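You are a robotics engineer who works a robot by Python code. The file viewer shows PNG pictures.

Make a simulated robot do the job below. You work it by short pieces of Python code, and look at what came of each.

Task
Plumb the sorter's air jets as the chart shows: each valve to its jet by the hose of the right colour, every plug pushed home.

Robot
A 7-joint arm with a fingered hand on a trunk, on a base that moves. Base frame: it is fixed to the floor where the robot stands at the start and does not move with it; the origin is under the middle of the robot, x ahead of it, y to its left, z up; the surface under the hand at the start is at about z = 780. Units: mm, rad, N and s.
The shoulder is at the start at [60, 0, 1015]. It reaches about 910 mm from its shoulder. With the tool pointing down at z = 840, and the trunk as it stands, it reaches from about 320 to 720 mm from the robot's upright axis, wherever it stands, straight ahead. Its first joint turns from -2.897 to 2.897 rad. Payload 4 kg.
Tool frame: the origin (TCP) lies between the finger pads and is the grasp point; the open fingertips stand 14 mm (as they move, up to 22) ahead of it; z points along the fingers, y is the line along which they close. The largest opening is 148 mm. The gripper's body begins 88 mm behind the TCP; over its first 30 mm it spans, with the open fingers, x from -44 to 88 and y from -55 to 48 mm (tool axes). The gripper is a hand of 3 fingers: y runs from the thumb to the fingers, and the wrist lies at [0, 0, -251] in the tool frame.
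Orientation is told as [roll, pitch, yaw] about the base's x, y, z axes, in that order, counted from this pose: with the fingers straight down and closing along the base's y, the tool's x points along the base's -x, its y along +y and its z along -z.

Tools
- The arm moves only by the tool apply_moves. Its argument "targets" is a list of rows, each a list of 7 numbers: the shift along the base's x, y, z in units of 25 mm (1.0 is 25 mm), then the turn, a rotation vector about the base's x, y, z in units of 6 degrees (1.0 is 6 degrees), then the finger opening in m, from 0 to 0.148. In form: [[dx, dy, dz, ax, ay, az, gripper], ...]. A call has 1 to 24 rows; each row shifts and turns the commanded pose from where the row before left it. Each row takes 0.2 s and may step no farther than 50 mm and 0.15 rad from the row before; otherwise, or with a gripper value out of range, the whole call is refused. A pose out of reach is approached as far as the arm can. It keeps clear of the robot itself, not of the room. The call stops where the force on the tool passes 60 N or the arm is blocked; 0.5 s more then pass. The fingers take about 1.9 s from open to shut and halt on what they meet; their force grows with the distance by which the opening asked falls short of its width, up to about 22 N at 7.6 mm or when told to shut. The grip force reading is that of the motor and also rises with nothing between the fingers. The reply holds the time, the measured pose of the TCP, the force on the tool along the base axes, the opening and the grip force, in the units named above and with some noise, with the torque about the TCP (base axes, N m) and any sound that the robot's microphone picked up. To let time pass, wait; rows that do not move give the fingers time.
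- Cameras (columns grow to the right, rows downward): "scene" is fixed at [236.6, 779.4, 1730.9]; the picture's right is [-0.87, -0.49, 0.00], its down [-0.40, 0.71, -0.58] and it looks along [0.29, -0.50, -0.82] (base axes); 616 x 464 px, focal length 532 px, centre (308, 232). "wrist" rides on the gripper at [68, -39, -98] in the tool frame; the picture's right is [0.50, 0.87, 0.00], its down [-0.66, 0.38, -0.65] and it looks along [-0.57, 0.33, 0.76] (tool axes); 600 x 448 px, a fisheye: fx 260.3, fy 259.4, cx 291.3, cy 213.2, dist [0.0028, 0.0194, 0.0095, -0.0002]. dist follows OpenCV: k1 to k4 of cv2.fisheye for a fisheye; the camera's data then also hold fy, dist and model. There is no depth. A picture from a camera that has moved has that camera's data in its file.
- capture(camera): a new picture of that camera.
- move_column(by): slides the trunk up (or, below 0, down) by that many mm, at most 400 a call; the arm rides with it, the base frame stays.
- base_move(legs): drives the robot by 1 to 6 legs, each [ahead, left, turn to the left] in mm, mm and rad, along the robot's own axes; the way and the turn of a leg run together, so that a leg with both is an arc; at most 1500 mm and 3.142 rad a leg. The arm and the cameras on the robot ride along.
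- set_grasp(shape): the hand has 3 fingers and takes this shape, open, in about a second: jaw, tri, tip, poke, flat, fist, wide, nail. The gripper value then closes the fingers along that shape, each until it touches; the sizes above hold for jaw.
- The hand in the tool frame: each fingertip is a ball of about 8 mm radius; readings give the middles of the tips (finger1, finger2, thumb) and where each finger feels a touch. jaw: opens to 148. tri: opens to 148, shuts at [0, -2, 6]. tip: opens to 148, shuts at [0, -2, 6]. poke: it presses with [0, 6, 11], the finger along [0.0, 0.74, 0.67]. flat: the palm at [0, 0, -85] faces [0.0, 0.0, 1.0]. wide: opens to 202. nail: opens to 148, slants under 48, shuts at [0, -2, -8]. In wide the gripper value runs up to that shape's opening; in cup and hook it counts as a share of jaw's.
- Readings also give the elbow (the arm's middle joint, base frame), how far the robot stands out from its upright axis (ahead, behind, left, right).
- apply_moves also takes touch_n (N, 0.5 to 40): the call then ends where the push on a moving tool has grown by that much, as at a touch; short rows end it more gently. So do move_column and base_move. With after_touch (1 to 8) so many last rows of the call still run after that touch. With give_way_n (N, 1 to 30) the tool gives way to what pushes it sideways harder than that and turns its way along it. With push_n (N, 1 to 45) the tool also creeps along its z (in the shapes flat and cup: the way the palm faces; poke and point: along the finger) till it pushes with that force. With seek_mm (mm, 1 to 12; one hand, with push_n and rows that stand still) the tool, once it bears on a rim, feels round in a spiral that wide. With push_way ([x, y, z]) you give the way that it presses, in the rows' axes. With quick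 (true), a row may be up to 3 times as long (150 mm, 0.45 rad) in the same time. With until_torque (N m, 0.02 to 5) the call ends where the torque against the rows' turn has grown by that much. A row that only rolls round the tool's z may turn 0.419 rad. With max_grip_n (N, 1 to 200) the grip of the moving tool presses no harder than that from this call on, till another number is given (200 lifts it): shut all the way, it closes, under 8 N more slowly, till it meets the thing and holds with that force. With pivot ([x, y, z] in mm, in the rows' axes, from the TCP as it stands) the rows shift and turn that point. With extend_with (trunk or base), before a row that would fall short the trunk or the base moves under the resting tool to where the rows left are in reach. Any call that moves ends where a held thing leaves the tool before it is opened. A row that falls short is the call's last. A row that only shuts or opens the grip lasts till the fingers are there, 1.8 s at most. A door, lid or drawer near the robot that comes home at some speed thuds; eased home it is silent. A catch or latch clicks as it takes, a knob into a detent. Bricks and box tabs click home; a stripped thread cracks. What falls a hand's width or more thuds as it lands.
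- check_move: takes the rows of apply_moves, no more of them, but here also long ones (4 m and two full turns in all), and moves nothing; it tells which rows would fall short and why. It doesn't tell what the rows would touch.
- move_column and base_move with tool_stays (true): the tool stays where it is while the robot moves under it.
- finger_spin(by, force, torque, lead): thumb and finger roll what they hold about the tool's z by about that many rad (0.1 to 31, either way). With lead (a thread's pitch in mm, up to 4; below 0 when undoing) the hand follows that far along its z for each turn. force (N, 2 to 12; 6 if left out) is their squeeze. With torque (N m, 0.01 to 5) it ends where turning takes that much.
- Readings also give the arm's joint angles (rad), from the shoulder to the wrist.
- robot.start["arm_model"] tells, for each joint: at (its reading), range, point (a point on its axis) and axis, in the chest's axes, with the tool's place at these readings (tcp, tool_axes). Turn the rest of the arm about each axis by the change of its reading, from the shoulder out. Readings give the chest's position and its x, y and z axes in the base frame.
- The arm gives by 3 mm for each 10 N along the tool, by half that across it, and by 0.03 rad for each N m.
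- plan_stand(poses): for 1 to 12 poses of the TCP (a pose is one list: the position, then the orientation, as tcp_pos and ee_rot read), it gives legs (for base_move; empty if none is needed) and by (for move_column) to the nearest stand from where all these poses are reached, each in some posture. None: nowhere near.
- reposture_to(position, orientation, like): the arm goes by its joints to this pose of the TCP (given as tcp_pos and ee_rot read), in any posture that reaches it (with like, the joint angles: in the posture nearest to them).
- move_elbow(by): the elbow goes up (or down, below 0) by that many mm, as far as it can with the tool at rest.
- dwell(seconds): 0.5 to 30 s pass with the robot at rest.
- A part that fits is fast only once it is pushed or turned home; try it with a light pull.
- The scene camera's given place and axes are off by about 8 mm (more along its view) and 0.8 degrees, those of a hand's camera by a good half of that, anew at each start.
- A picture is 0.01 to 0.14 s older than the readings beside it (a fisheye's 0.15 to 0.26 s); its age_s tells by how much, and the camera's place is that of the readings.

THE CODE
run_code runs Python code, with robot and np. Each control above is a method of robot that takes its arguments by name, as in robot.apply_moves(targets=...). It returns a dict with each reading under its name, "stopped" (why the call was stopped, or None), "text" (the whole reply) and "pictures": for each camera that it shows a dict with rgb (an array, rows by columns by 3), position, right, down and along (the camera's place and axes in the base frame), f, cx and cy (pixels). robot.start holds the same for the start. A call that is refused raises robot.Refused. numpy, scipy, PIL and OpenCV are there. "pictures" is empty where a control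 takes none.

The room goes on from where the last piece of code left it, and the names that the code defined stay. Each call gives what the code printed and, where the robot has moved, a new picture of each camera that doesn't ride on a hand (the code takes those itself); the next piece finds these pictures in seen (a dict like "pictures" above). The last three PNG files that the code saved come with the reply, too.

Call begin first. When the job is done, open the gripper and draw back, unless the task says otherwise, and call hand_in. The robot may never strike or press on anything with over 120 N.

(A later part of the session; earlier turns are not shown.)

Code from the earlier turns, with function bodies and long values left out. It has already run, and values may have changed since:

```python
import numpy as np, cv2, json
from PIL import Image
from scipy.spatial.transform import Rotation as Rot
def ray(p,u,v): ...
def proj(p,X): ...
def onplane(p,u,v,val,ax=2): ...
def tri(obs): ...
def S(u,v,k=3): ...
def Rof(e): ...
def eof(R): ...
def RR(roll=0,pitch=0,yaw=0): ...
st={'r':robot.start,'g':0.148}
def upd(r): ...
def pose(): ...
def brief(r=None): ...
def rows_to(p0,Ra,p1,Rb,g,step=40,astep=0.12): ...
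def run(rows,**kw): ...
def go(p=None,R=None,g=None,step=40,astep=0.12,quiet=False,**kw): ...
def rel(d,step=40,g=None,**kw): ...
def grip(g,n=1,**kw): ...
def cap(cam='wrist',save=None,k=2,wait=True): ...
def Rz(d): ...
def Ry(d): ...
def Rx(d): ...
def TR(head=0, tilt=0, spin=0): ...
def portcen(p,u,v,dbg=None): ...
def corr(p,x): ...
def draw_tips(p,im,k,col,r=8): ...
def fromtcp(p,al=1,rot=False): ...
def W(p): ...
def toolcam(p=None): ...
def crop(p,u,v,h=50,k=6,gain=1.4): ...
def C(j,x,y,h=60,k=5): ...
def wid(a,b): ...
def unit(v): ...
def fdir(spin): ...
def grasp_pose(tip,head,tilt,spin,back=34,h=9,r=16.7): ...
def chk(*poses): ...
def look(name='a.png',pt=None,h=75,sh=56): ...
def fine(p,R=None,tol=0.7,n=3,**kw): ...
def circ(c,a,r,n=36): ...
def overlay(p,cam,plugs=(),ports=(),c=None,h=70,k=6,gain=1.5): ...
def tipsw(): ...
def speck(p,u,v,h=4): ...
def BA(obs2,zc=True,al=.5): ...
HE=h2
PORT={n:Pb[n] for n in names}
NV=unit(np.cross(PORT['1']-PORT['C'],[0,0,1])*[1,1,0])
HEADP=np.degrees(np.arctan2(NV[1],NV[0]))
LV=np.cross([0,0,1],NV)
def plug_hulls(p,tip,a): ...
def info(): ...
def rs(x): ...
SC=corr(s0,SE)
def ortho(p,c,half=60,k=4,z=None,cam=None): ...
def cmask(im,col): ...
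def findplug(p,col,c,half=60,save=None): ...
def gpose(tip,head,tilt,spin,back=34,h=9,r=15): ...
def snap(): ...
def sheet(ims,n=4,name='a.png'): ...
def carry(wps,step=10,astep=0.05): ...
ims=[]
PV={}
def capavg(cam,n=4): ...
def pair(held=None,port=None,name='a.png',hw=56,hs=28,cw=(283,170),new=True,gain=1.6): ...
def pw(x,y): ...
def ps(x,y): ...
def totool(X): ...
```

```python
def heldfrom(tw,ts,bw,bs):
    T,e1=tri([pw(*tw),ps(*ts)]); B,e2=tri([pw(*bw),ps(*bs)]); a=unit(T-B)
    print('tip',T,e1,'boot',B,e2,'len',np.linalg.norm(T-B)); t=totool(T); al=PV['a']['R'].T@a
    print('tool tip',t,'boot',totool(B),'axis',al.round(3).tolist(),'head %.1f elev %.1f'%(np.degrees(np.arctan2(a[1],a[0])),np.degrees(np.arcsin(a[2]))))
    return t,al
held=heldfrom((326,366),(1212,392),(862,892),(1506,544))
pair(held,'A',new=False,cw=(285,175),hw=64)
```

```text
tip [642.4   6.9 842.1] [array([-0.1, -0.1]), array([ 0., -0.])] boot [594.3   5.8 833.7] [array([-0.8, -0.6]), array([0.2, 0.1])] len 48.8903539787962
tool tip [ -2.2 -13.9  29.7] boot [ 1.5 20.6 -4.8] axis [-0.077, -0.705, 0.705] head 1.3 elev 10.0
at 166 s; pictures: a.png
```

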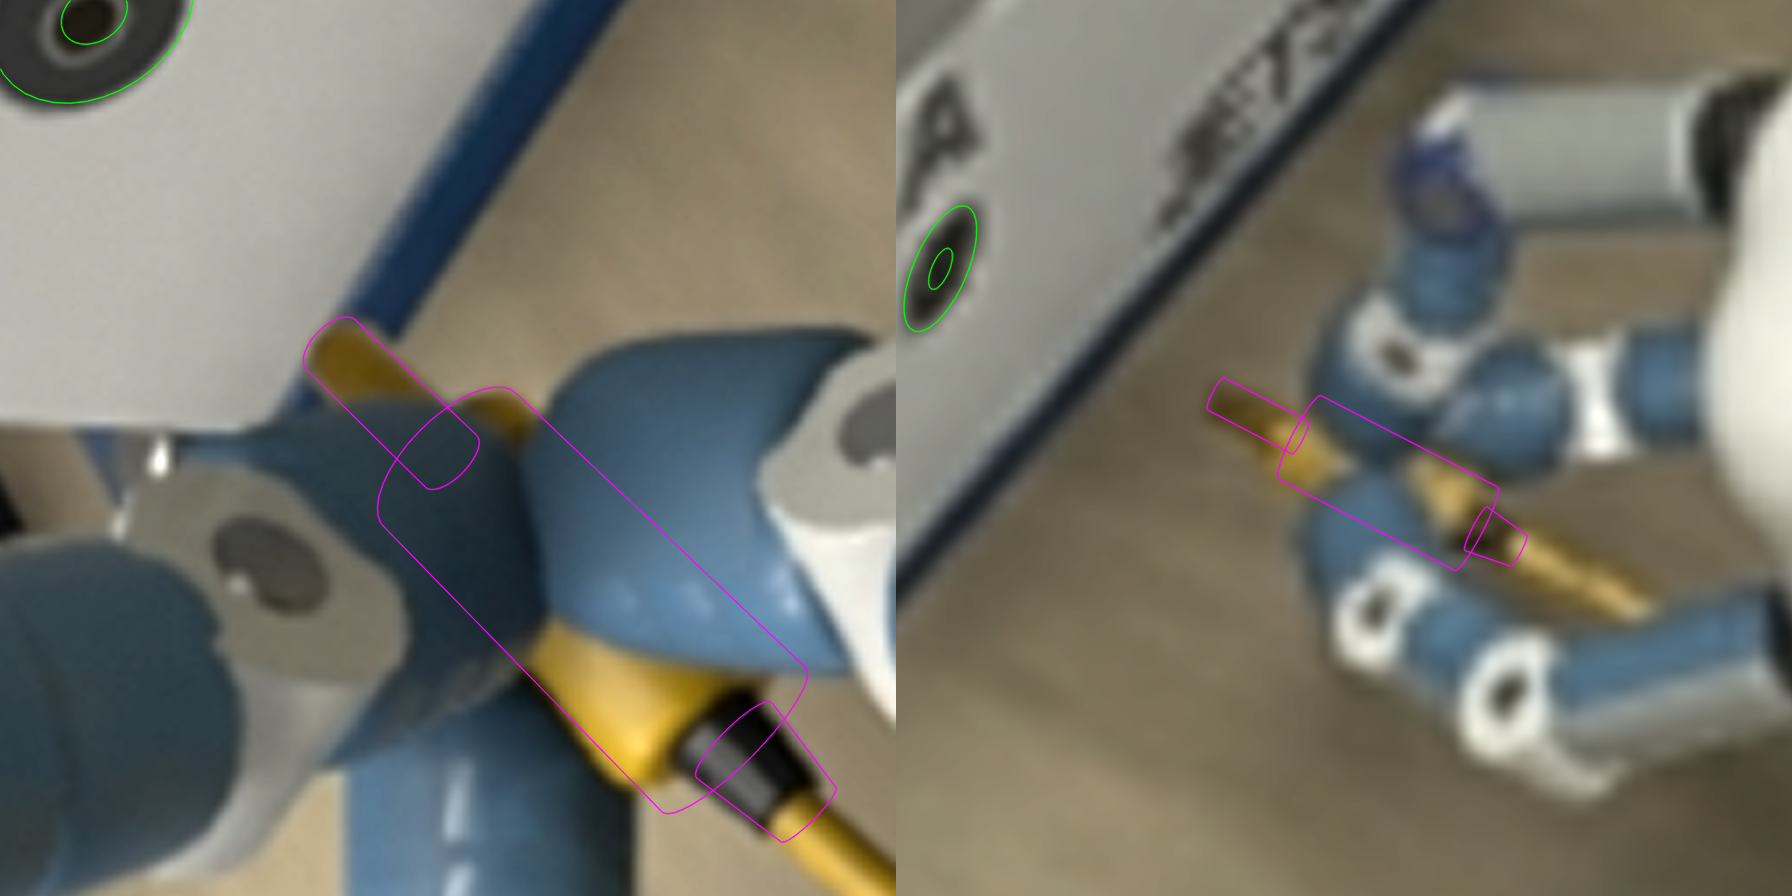

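```python
LP,LB,RB=14.0,28.2,6.6
def align(held,port,gap,off=(0,0)):
    p,R=pose(); a=R@held[1]; ax_=np.cross(a,NV); ang=np.arctan2(np.linalg.norm(ax_),a@NV)
    R2=Rot.from_rotvec(unit(ax_)*ang).as_matrix()@R
    T=PORT[port]-NV*gap+LV*off[0]+np.array([0,0,off[1]])
    return T-R2@held[0],R2
P,R=align(held,'A',25); go(P,R,step=6,astep=0.04)
P,R=align(held,'A',8); go(P,R,step=3,touch_n=3); info()
pair(held,'A',cw=(285,175),hw=64)
```

```text
t 167.6 p [632.9, 8.4, 854.6] e [-45.    0.7  82.3] F [-0.8, -0.5, -1.1] T [-0.01, -0.03, 0.01] op 10.7 gf 15.2 stop None
t 169.3 p [651.9, 7.5, 851.9] e [-45.1   0.9  82.3] F [0.1, 0.2, -0.5] T [0.02, -0.01, -0.03] op 10.8 gf 15.1 stop None
  tips [[10.0, 4.1, 4.2], [-12.0, 5.9, 3.9], [0.7, -5.9, 3.2]] touch [[5.3, 6.9, 8.2], [-6.8, 7.8, 7.1], [1.9, 0.3, 5.5]] 
  tipsw [[650.6, -2.5, 846.2], [652.1, 19.5, 844.8], [658.2, 6.0, 853.8]]
at 171 s; pictures: scene, a.png
```

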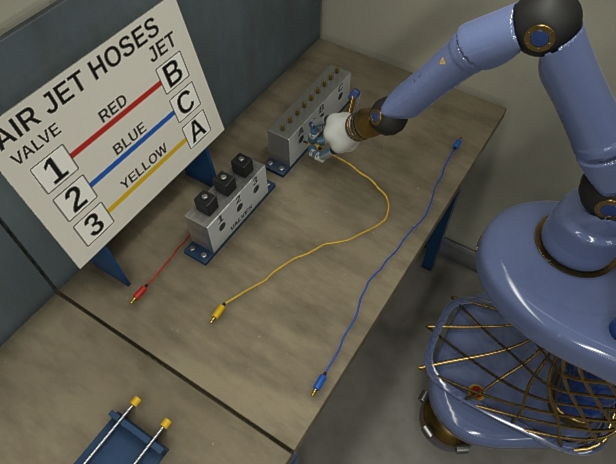

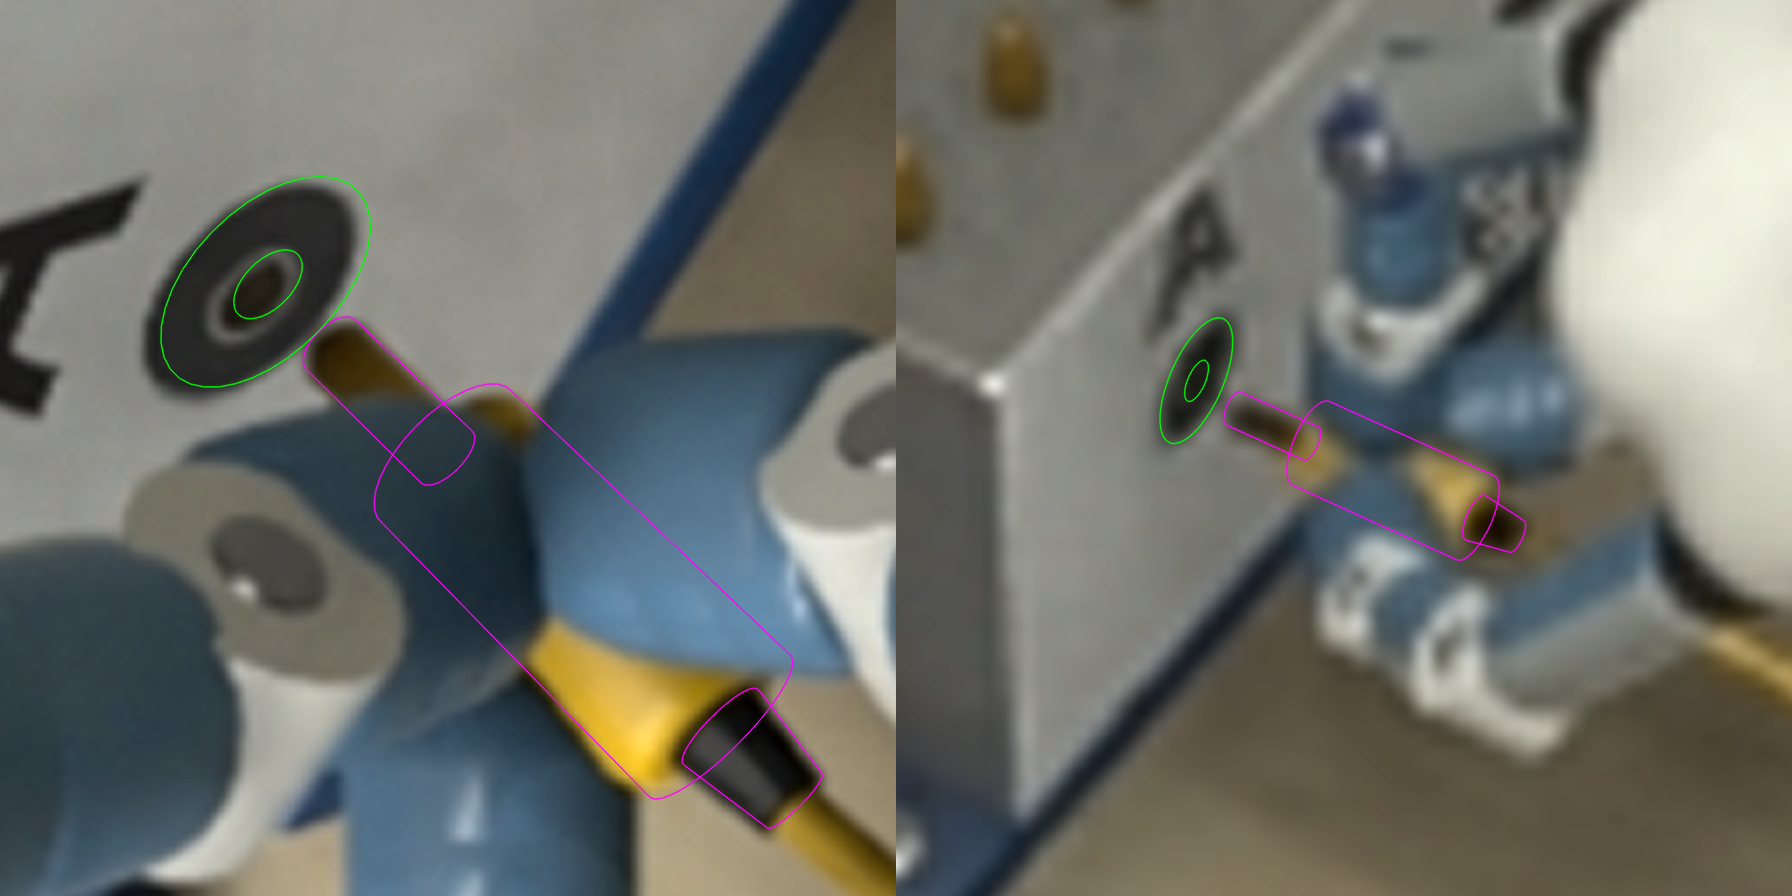

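```python
def offs(port,portw,tw,ts=None,gap=None):
    cam=dict(PV['camw']); _,u,v=pw(*portw); d=ray(cam,u,v); D=PORT[port]-cam['position']
    sh=D-(D@d)*d; cam['position']=cam['position']+sh
    _,u,v=pw(*tw)
    if ts is not None:
        T,e=tri([(cam,u,v),ps(*ts)]); print('res',e)
    else:
        d=ray(cam,u,v); T=cam['position']+d*(((PORT[port]-NV*gap)-cam['position'])@NV)/(d@NV)
    q=T-PORT[port]; o=np.array([q@NV,q@LV,q[2]]); print('cam shift',sh,'tip rel port (in,left,up)',o.round(2).tolist()); return o
o=offs('A',(252,291),(331,344),(1232,408))
p,R=pose(); print(p+R@held[0]-PORT['A'])
```

```text
res [array([-0.7, -0.4]), array([0.1, 0.1])]
cam shift [-0.5 -0.9 -0.8] tip rel port (in,left,up) [-6.56, 0.02, -2.47]
[-6.3  1.1 -1.4]
at 171 s; pictures: none, as the robot has not moved
```

```python
rel(NV*3+[0,0,2.2],step=2,touch_n=3)
pair(held,'A',cw=(285,175),hw=64)
```

```text
t 171.9 p [654.9, 7.5, 853.4] e [-45.1   0.8  82.3] F [-0.3, 0.8, -0.3] T [0.01, -0.02, 0.02] op 10.9 gf 15.1 stop None
at 172 s; pictures: scene, a.png
```

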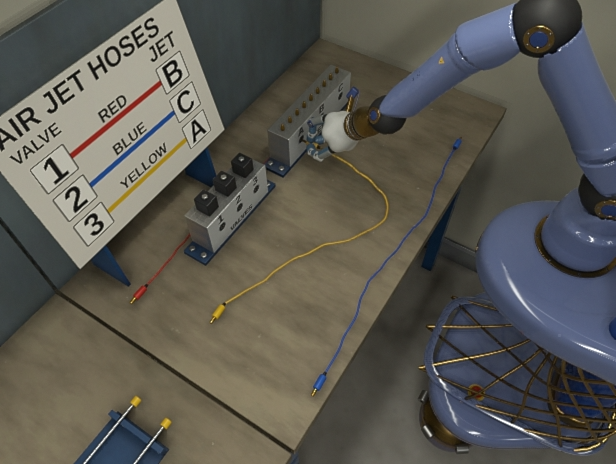

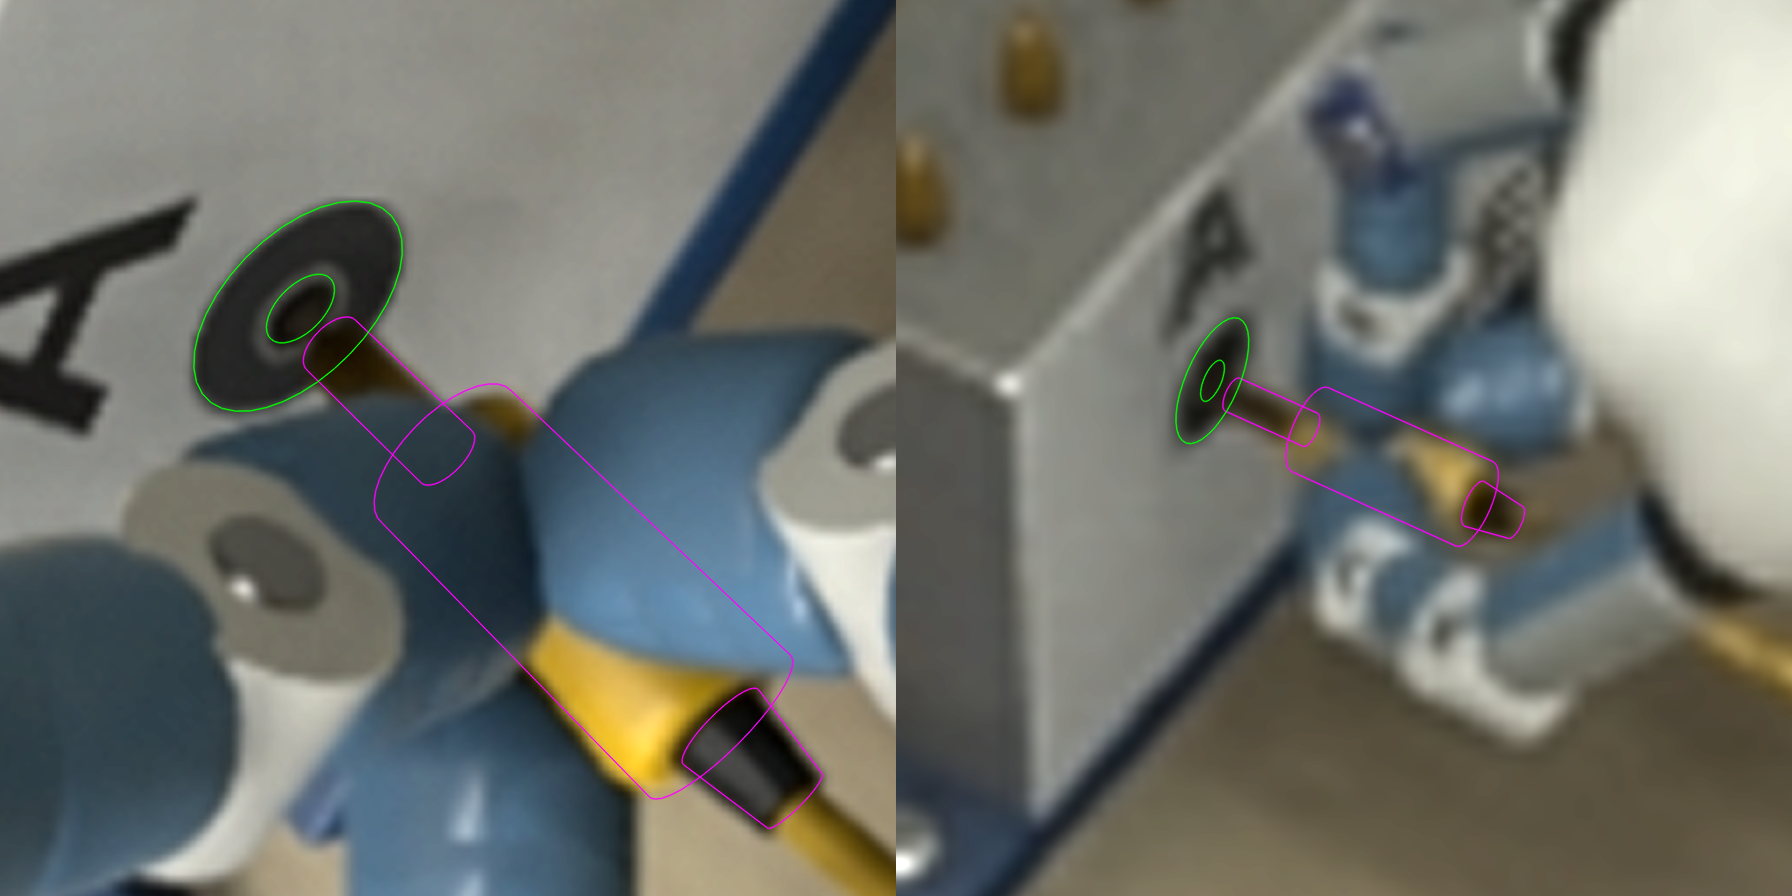

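```python
def state(port,held):
    r=st['r']; p,R=pose(); q=p+R@held[0]-PORT[port]; F=np.array(r['wrist_force'])
    ex=[l for l in r['text'].split('\n') if 'sound' in l.lower() or 'click' in l.lower() or 'heard' in l.lower()]
    print('tip(in,left,up)',np.array([q@NV,q@LV,q[2]]),'F',np.array([F@NV,F@LV,F[2]]),'op',r['opening'],'touch',r.get('touch'),'|',r['stopped'],ex)
def push(port,held,d,tn=3,step=1,lat=(0,0)):
    r=run(rows_to(np.zeros(3),np.eye(3),NV*d+LV*lat[0]+[0,0,lat[1]],np.eye(3),st['g'],step),touch_n=tn); state(port,held); return r
state('A',held)
r=push('A',held,8,tn=2.5,lat=(-0.5,0))
pair(held,'A',cw=(285,175),hw=64); state('A',held)
```

```text
tip(in,left,up) [-3.4  0.6 -0.3] F [-0.1 -1.1 -0.2] op 10.8 touch [[4.9, 7.4, 8.2], [-6.9, 7.9, 7.2], [1.6, 0.0, 6.9]] | None []
STOPPED stopped in row 9: the force on the tool changed by as much as was asked; the commanded pose now lies on the row's line, as far along as the tool got
tip(in,left,up) [2.9 0.4 0.3] F [-1.6  0.   0.9] op 10.9 touch [[5.6, 7.2, 7.7], [-7.0, 7.7, 6.8], [1.4, -0.1, 6.2]] | stopped in row 9: the force on the tool changed by as much as was asked; the commanded pose now lies on the row's line, as far along as the tool got []
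tip(in,left,up) [2.9 0.4 0.2] F [-0.2 -0.1  0.4] op 10.9 touch [[5.2, 7.0, 9.2], [-7.1, 7.5, 6.6], [1.8, 0.3, 5.8]] | None []
at 176 s; pictures: scene, a.png
```

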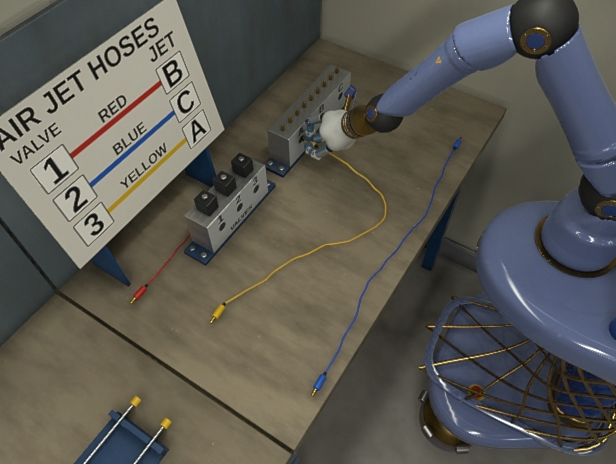

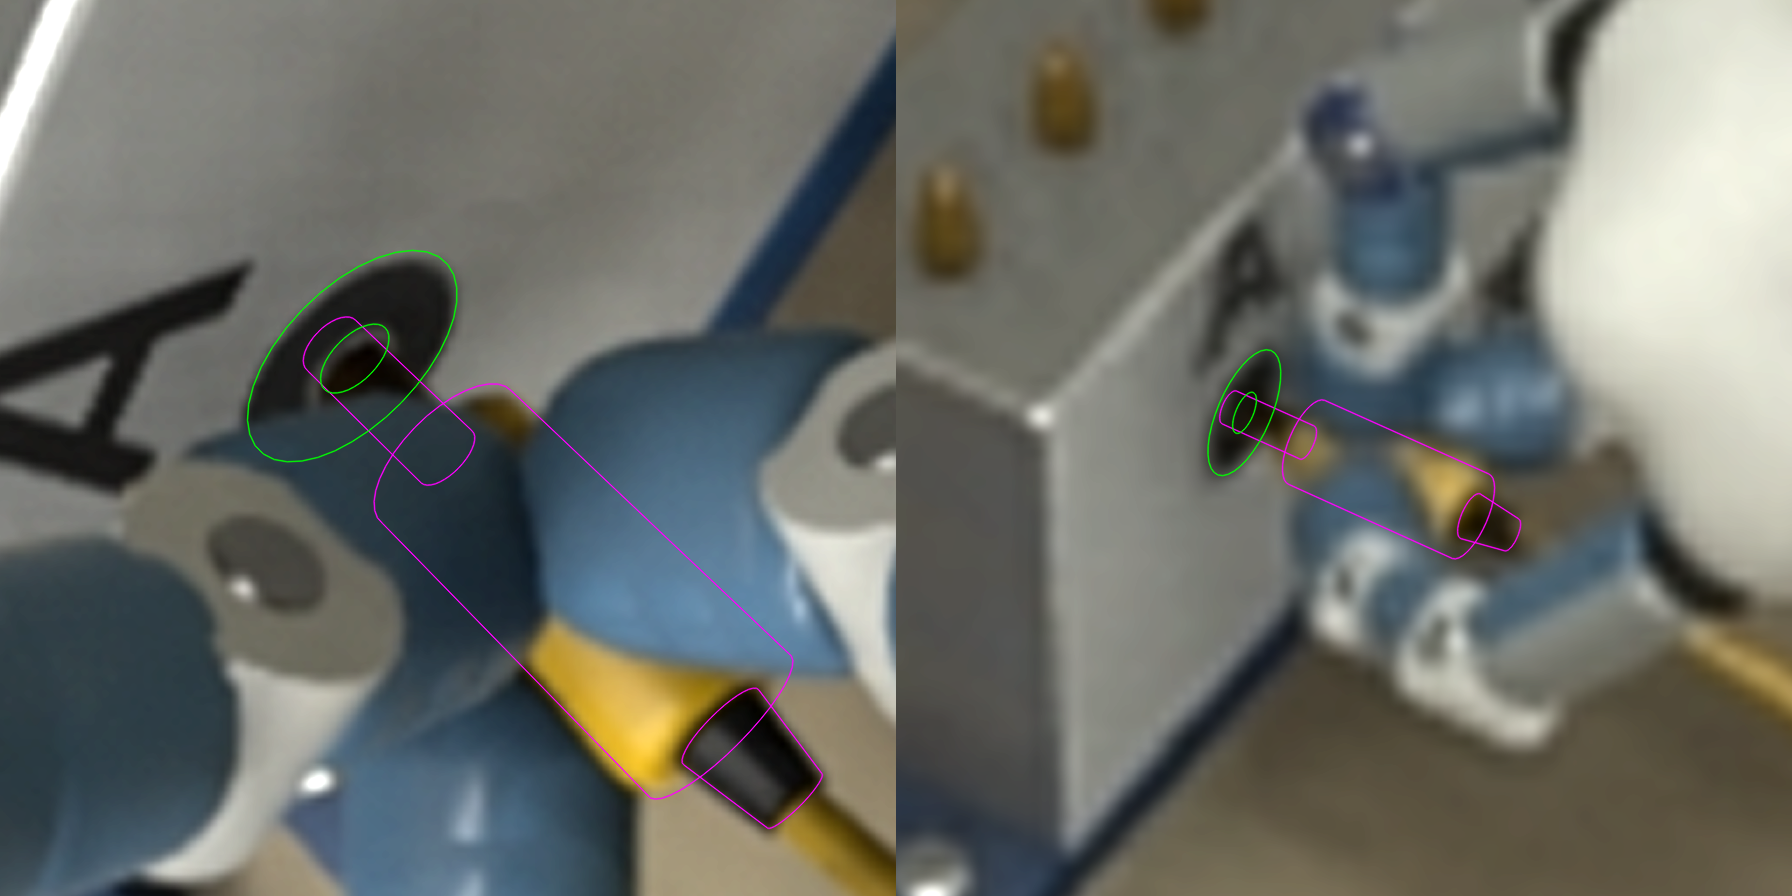

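```python
for i in range(4):
    r=push('A',held,2.5,tn=7)
    if r['stopped']: break
print(r['text'])
pair(held,'A',cw=(285,175),hw=64,gain=2.2); state('A',held)
```

```text
tip(in,left,up) [ 4.  -0.2  0.4] F [-4.5 -0.4 -0.7] op 11.1 touch [[4.9, 6.7, 8.3], [-6.1, 8.5, 6.7], [2.2, 0.4, 5.9]] | None []
tip(in,left,up) [ 5.4 -0.2  1.1] F [-3.3  0.7 -0.4] op 10.6 touch [[5.7, 4.8, 7.1], [-5.7, 6.6, 9.4], [0.8, 0.3, 5.9]] | None []
tip(in,left,up) [ 7.9 -0.2  0.2] F [-5.6  0.2  1.2] op 10.7 touch [[5.6, 4.9, 8.7], [-5.7, 6.3, 7.8], None] | None []
tip(in,left,up) [8.2 0.3 0.1] F [-9.6 -0.1  0.9] op 11.0 touch [[5.0, 5.6, 7.8], [-5.6, 8.4, 8.2], None] | None []
clock: 179.8
tcp_pos: [666.6, 6.3, 854.0]
ee_rot: [-0.778, 0.013, 1.437]
wrist_force: [-9.6, 0.5, 0.9]
wrist_torque: [-0.01, 0.07, -0.01]
opening: 11.0
grasp_force: 15.3
shape: tip
fingertips: [[9.9, 3.9, 3.7], [-11.7, 6.7, 4.2], [0.5, -2.6, 1.4]]
touch: [[5.0, 5.6, 7.8], [-5.6, 8.4, 8.2], -]
joint angles: [-0.089, 0.593, -0.021, 1.934, -2.377, 0.211, -0.606]
elbow: [277.2, 21.0, 1276.6]
joints allow a turn about the tool's z of: [5.236, -2.967]
trunk travel left (down, up): [-452.0, 138.0]
robot x, y, heading: [4.8, -0.6, 0.001]
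stands out: [685.0, 285.0, 329.0, 261.0]
chest position: [-1.3, 0.2, 1016.8]
chest axes: [[1.0, 0.0, 0.0007], [0.0, 1.0, -0.0001], [-0.0007, 0.0001, 1.0]]
tip(in,left,up) [8.2 0.4 0.1] F [-7.7  0.7  1.8] op 10.9 touch [[6.7, 5.8, 8.0], [-5.8, 8.3, 8.0], None] | None []
at 180 s; pictures: scene, a.png
```

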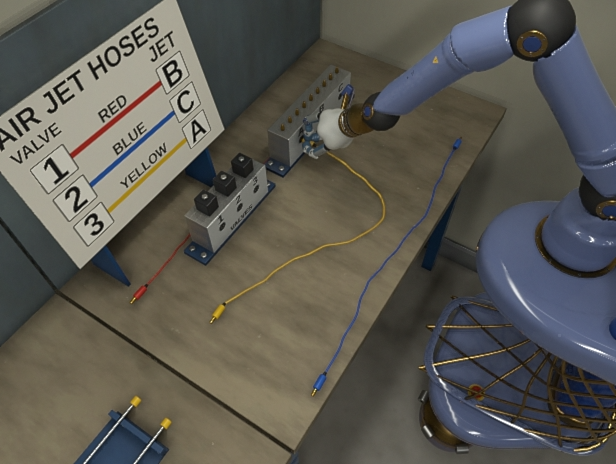

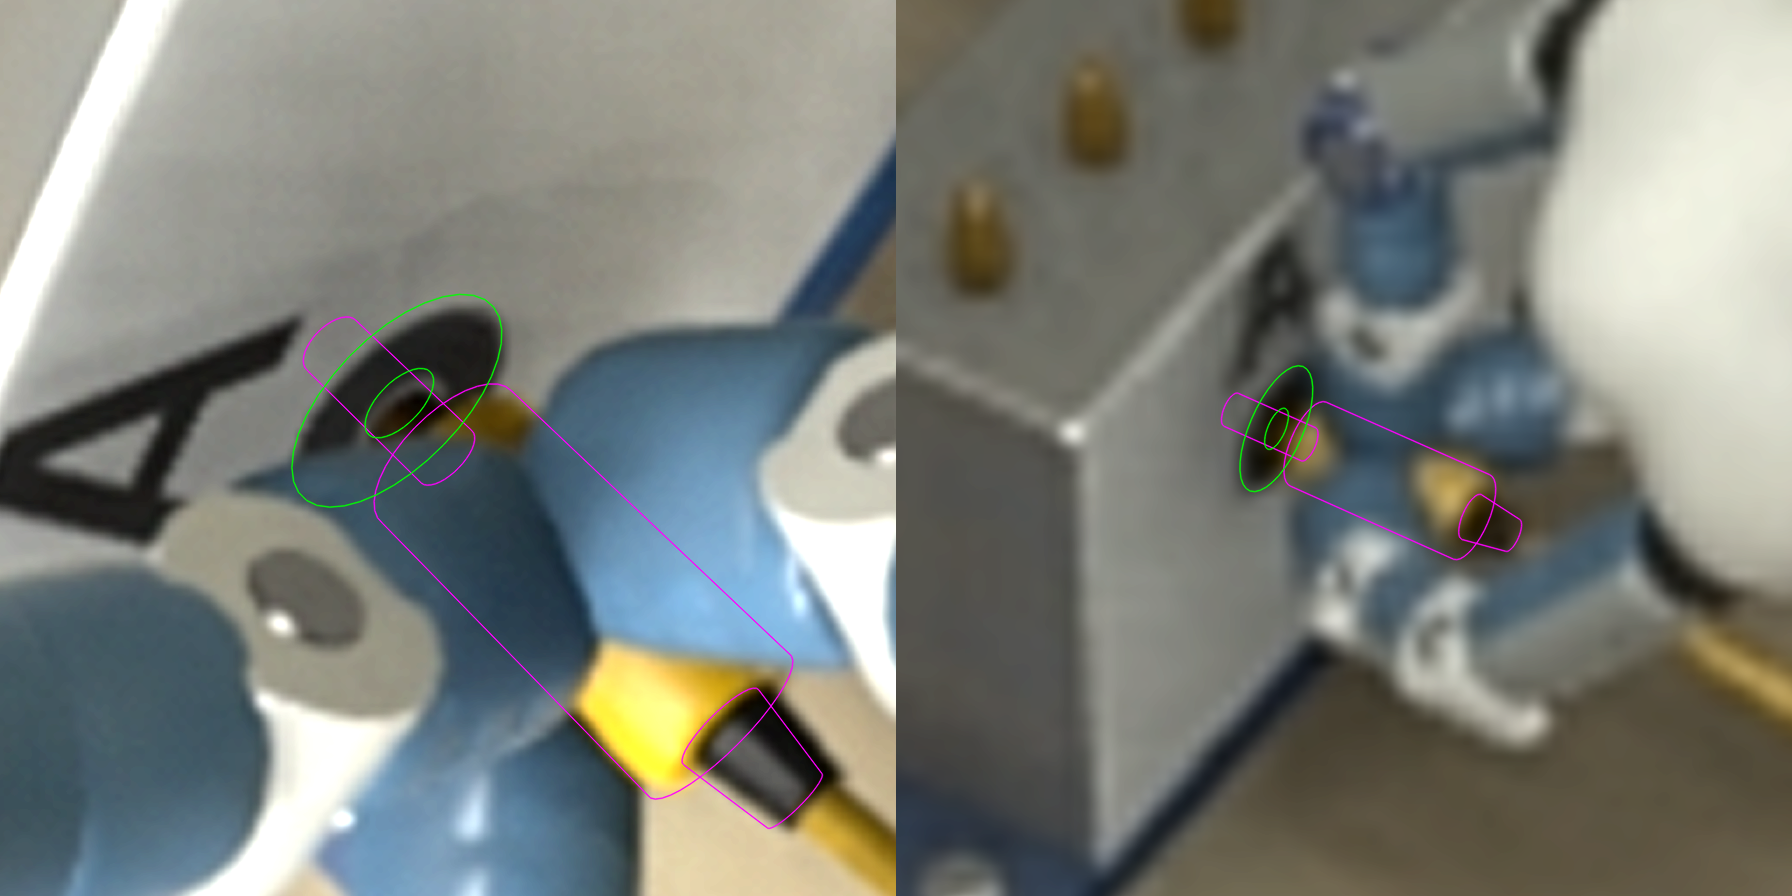

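```python
grip(0.0,n=2,max_grip_n=20)
for i in range(4):
    r=push('A',held,2,tn=9)
    if r['stopped'] or np.array(r['wrist_force'])@NV<-20: break
print(r['text'][-300:])
pair(held,'A',cw=(285,175),hw=64,gain=2.2); state('A',held)
```

```text
t 181.0 p [666.7, 6.3, 854.1] e [-44.7   0.7  82.3] F [-8.5, 0.3, 1.7] T [0.01, 0.1, -0.01] op 10.9 gf 20.3 stop None
  tips [[9.9, 3.9, 3.7], [-11.7, 6.7, 4.2], [-0.4, -0.8, -0.4]]
tip(in,left,up) [11.6  0.6  0.5] F [-9.5  1.1  0.7] op 11.1 touch [[6.5, 4.0, 9.4], [-6.0, 8.5, 10.9], None] | None []
tip(in,left,up) [13.7 -0.2  0.9] F [-9.   0.5  2. ] op 10.8 touch [[7.0, 4.8, 10.2], [-6.6, 6.8, 11.6], None] | None []
tip(in,left,up) [16.8  0.9  1.8] F [-6.8  1.2  3.2] op 10.7 touch [[6.1, 1.9, 7.9], [-6.0, 5.1, 10.9], None] | None []
tip(in,left,up) [16.8  2.5  1.2] F [-7.6  3.   2.8] op 10.7 touch [[5.6, 1.6, 8.3], [-5.9, 6.0, 9.6], None] | None []
 allow a turn about the tool's z of: [5.236, -2.967]
trunk travel left (down, up): [-452.0, 138.0]
robot x, y, heading: [4.8, -0.6, 0.001]
stands out: [692.0, 285.0, 329.0, 261.0]
chest position: [-1.3, 0.4, 1016.8]
chest axes: [[1.0, 0.0001, 0.0008], [-0.0001, 1.0, -0.0003], [-0.0008, 0.0003, 1.0]]
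tip(in,left,up) [17.2  2.5  1.2] F [-7.7  1.   2.7] op 10.8 touch [[5.7, 0.7, 8.1], [-6.6, 5.8, 9.4], None] | None []
at 185 s; pictures: scene, a.png
```

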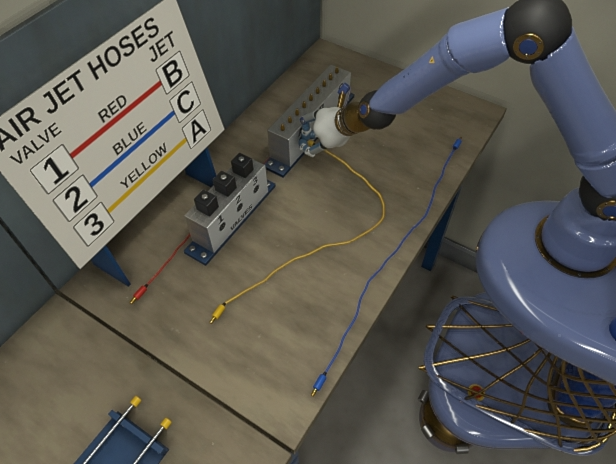

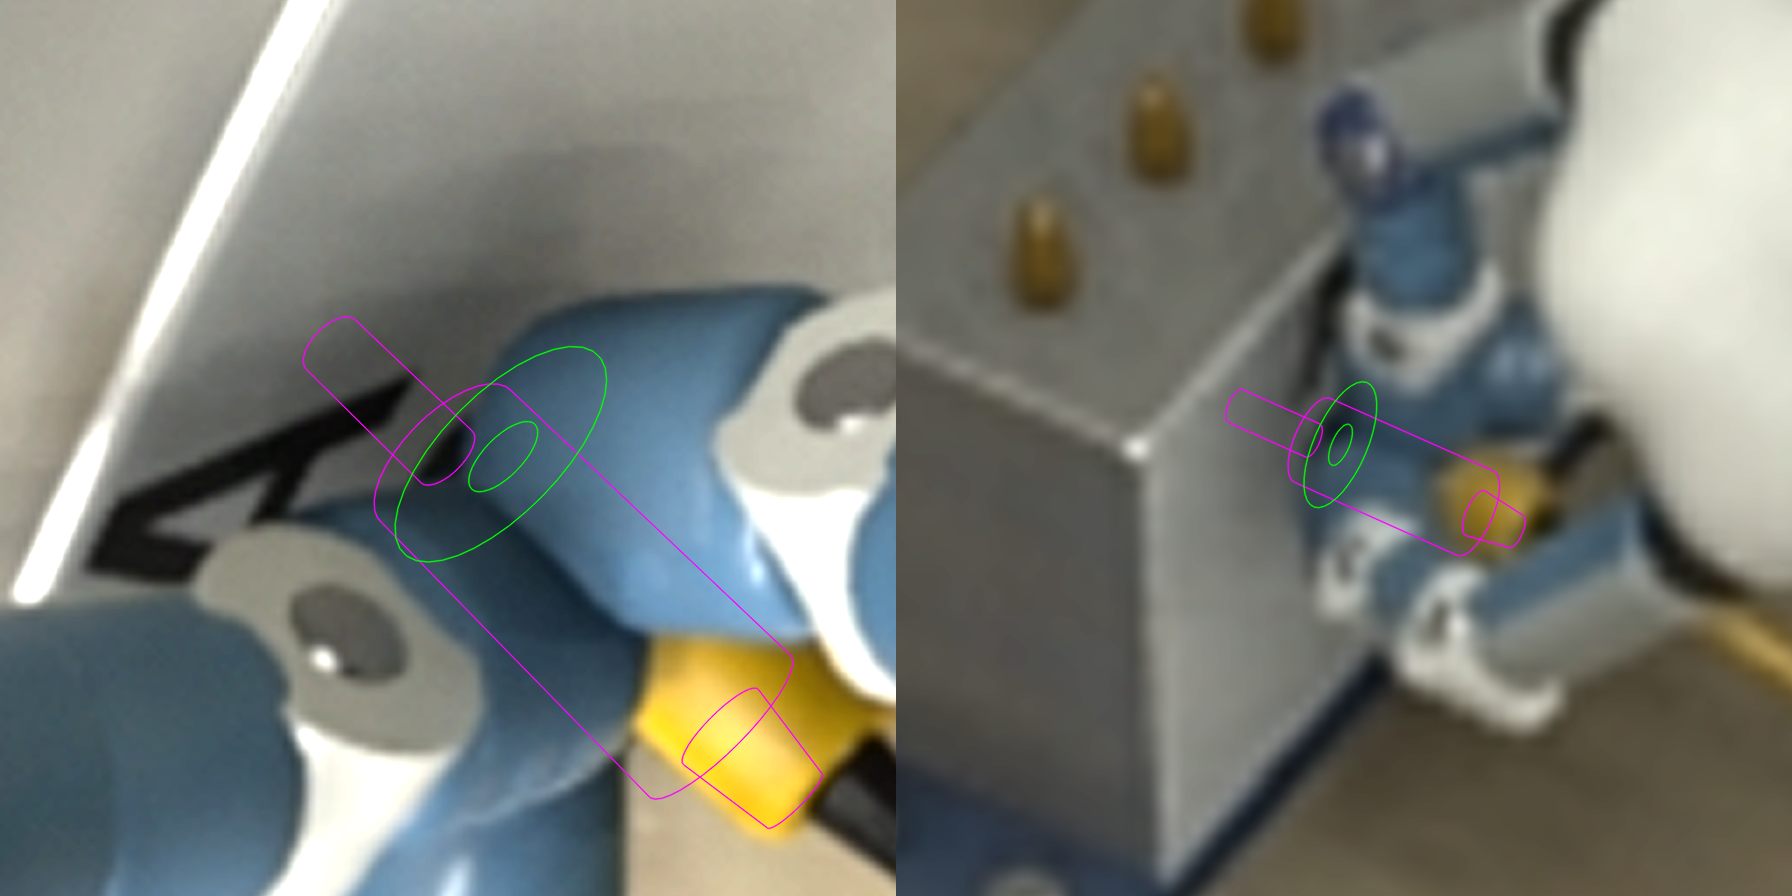

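```python
r=push('A',held,-3,tn=20)
grip(0.03,n=3); 
rel(-NV*12+[0,0,10],step=5)
pair(None,'A',cw=(285,175),hw=64,gain=2.0)
```

```text
tip(in,left,up) [17.   2.5  1.1] F [-2.5  3.3  2.4] op 10.7 touch [[6.5, 0.5, 7.5], [-5.5, 5.7, 8.6], None] | None []
t 188.0 p [668.2, 8.3, 853.2] e [-44.7   0.7  82.4] F [-21.2, 0.9, -6.3] T [-0.02, -0.09, 0.05] op 28.5 gf 0.0 stop None
  tips [[19.8, 11.0, 6.0], [-20.6, 12.0, 5.8], [0.3, -17.1, 3.3]]
t 189.3 p [658.1, 7.8, 862.3] e [-44.6   0.5  82. ] F [-15.9, 0.9, -4.7] T [-0.03, -0.03, 0.0] op 30.9 gf 0.1 stop None
at 190 s; pictures: scene, a.png
```

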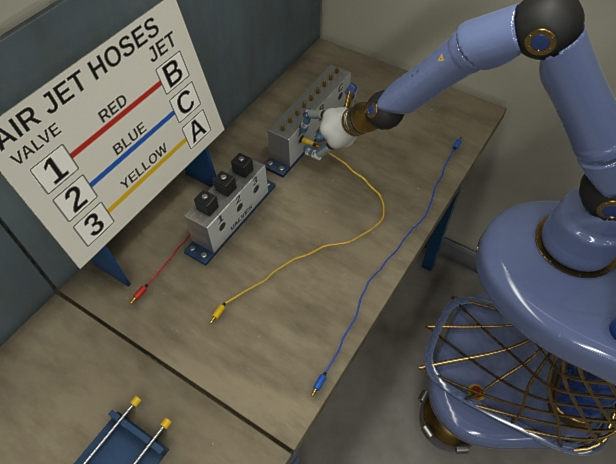

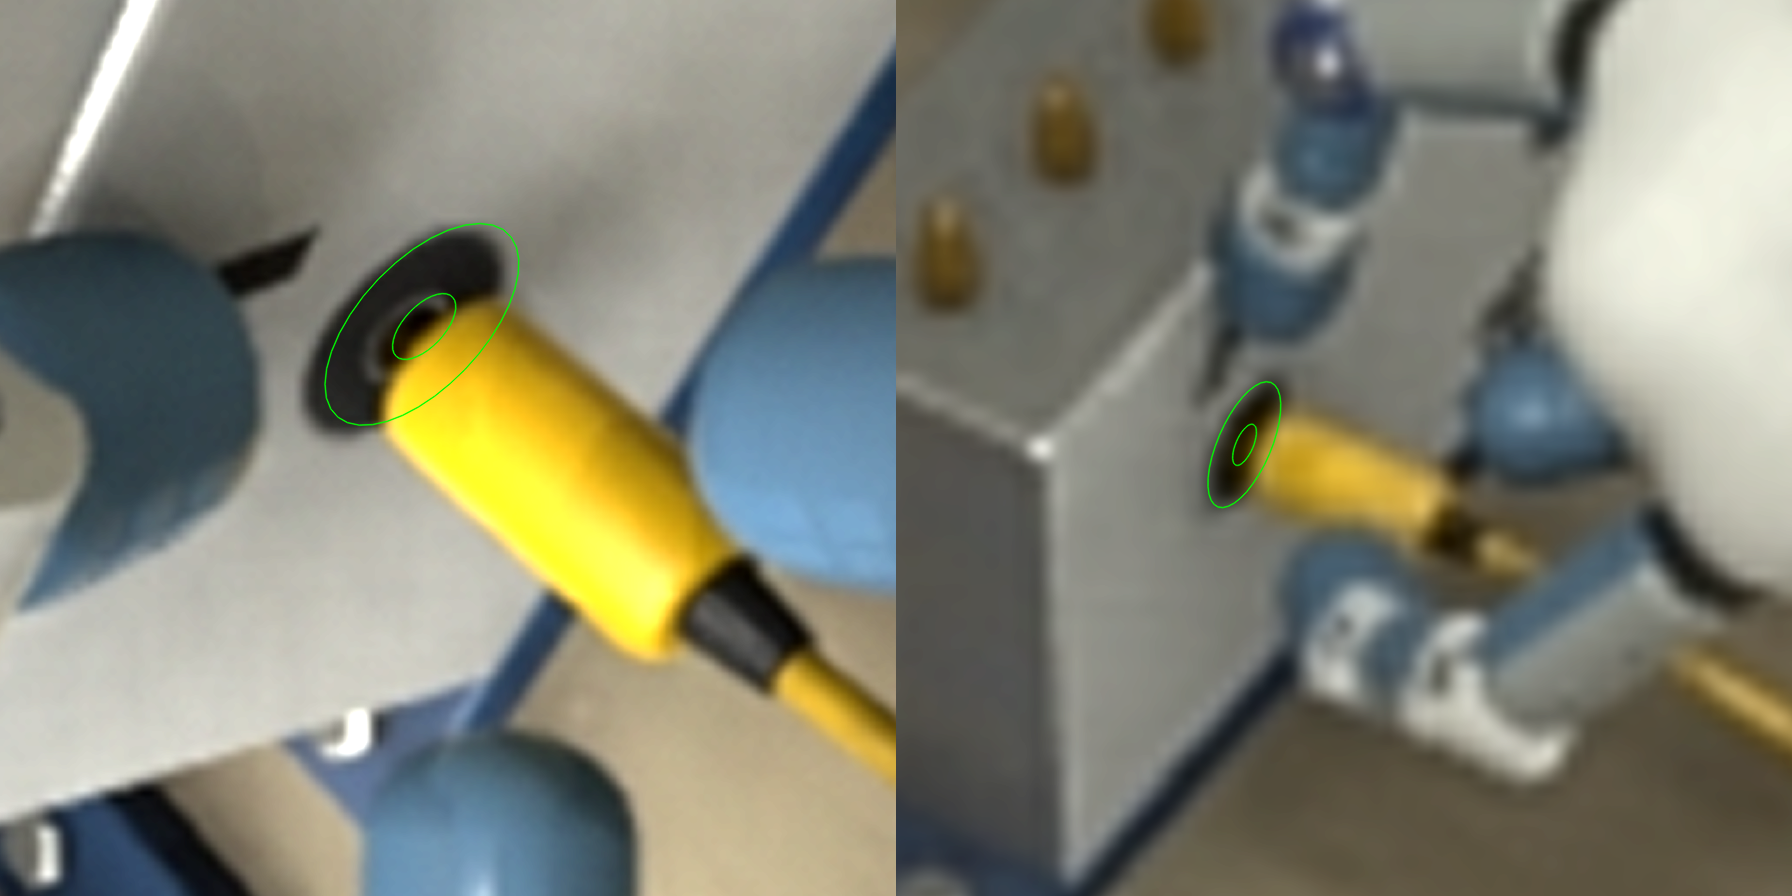

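```python
rel(-NV*14,step=5); info()
def seatpose(port,back,tilt=75,spin=-90,dz=0):
    R=TR(HEADP,tilt,spin); return PORT[port]-NV*back+[0,0,dz]-R@[0,0,5],R
P,R=seatpose('A',52,75,dz=4)
chk((P,R))
go(P,R,step=5,astep=0.05); print(st['r']['joint angles'],st['r']['elbow'])
def inport(port,gap):
    p,R=pose(); return (R.T@(PORT[port]+NV*(LP-gap)-p),R.T@NV)
pair(inport('A',4.5),'A',cw=(285,175),hw=74,gain=1.8,hs=37)
```

```text
t 190.9 p [649.9, 6.4, 865.3] e [-45.    0.5  81.9] F [0.5, -0.5, -0.1] T [0.01, -0.04, 0.0] op 31.2 gf 0.1 stop None
  tips [[19.8, 11.0, 6.0], [-20.6, 12.0, 5.8], [-0.1, -30.9, 7.8]] touch None 
  tipsw [[643.6, -12.8, 853.5], [648.5, 27.3, 852.5], [677.0, 2.8, 881.6]]
2 rows: would fall short: row 2 (row 2: joint 5 at its end (1 is at the shoulder); short by 7.0 mm and 0.14 rad; another posture of the arm reaches the last pose; with extend_with the robot looks for a place from which the rows are in reach)
fingertips at the last pose, as now bent (base frame): [[634.0, -12.0, 835.0], [636.0, 28.0, 834.0], [648.0, 8.0, 875.0]]
t 193.5 p [637.2, 8.1, 850.5] e [-66.8   0.1  85.4] F [0.5, -0.8, -0.3] T [-0.01, 0.0, 0.01] op 29.7 gf 0.0 stop None
[0.789, 1.066, 1.004, 2.236, -2.859, 1.129, -0.927] [294.8, -195.4, 1163.1]
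at 194 s; pictures: scene, a.png
```

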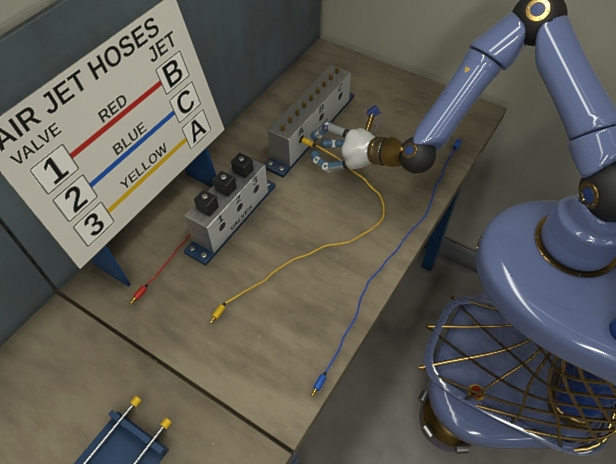

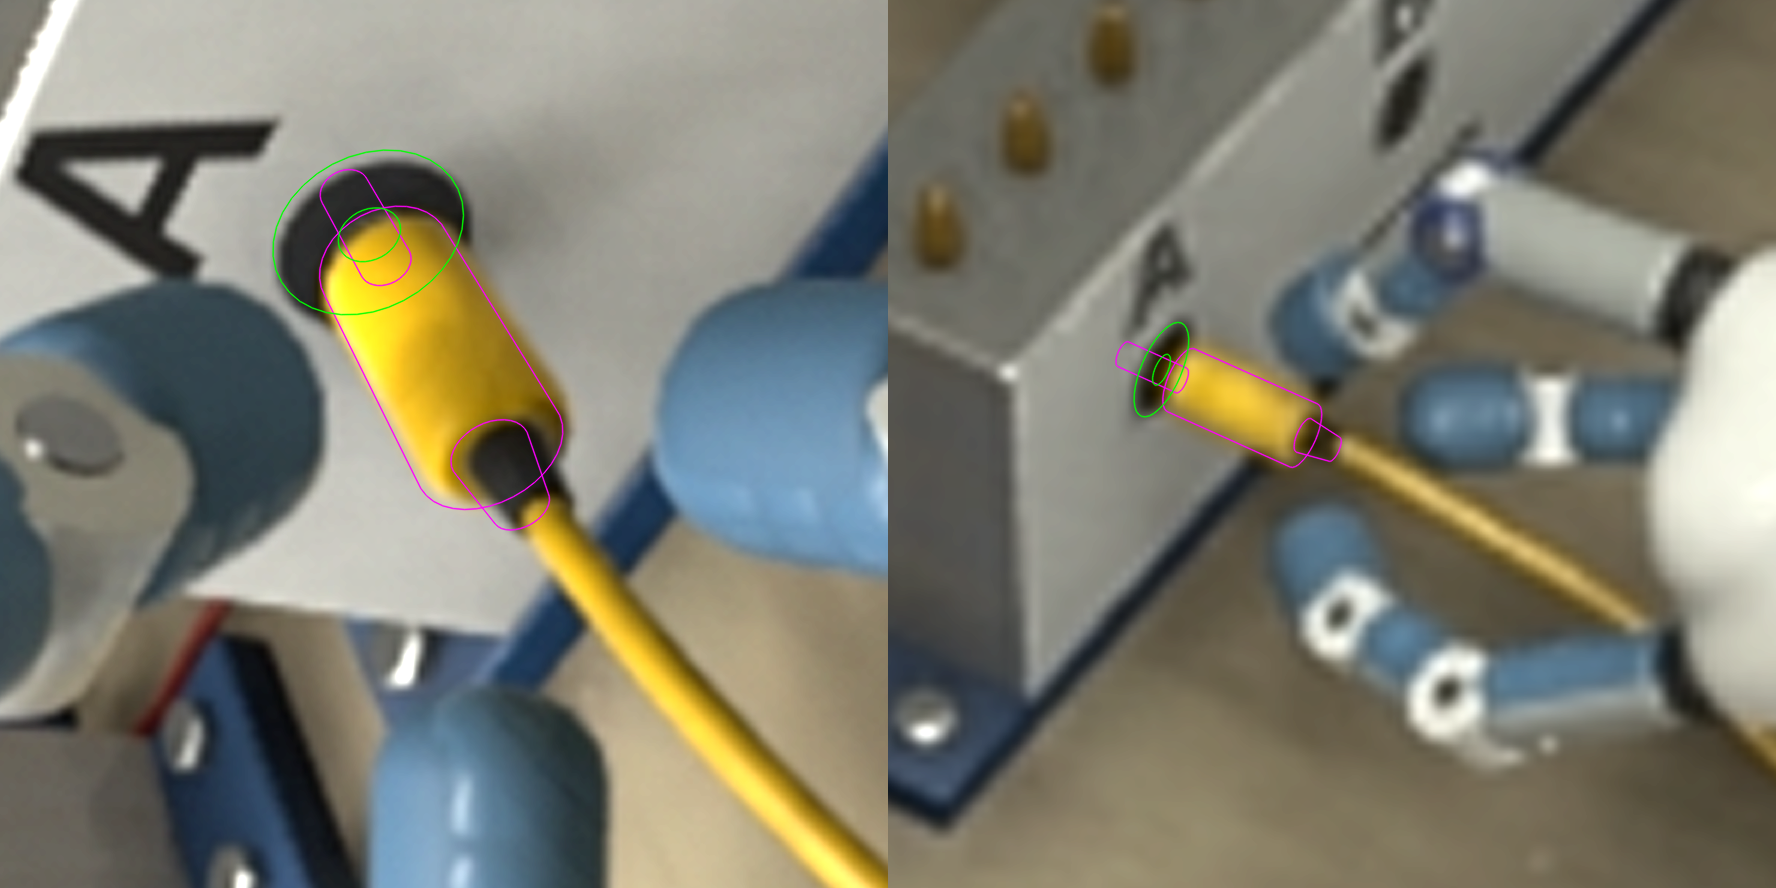

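```python
P,R=seatpose('A',45,65,dz=0)
chk((P,R))
go(P,R,step=3,astep=0.03); print(P,st['r']['joint angles'])
grip(0.0,max_grip_n=4); grip(0.0,n=2); info()
pair(inport('A',4.5),'A',cw=(285,175),hw=74,gain=1.8,hs=37)
```

```text
1 rows: every row is in reach
fingertips at the last pose, as now bent (base frame): [[639.0, -13.0, 834.0], [641.0, 27.0, 833.0], [655.0, 6.0, 865.0]]
t 194.8 p [639.2, 5.8, 845.2] e [-65.4  -0.3  86.5] F [0.5, -0.5, -0.5] T [-0.01, 0.01, 0.03] op 29.7 gf 0.1 stop None
[639.7   7.3 844.6] [0.796, 1.063, 0.998, 2.22, -2.85, 1.077, -0.932]
t 196.5 p [636.8, 7.2, 845.5] e [-65.3  -0.3  86.5] F [-2.5, 0.9, 1.7] T [0.01, 0.04, -0.02] op 0.1 gf 4.3 stop None
  tips [[8.1, 4.1, 7.1], [-7.9, 4.1, 8.4], [0.0, -6.4, 5.9]]
t 197.1 p [637.1, 7.4, 845.7] e [-65.3  -0.3  86.5] F [-2.4, -0.1, 0.5] T [0.01, -0.01, -0.02] op 0.1 gf 4.3 stop None
  tips [[8.1, 4.1, 7.1], [-8.4, 5.2, 8.1], [-0.2, -6.6, 6.2]]
  tips [[8.1, 4.1, 7.1], [-8.4, 5.2, 8.1], [-0.2, -6.6, 6.2]] touch [None, None, [-0.2, -2.2, 11.5]] 
  tipsw [[641.3, -0.9, 839.0], [642.8, 15.5, 837.6], [645.5, 7.1, 849.1]]
at 198 s; pictures: scene, a.png
```

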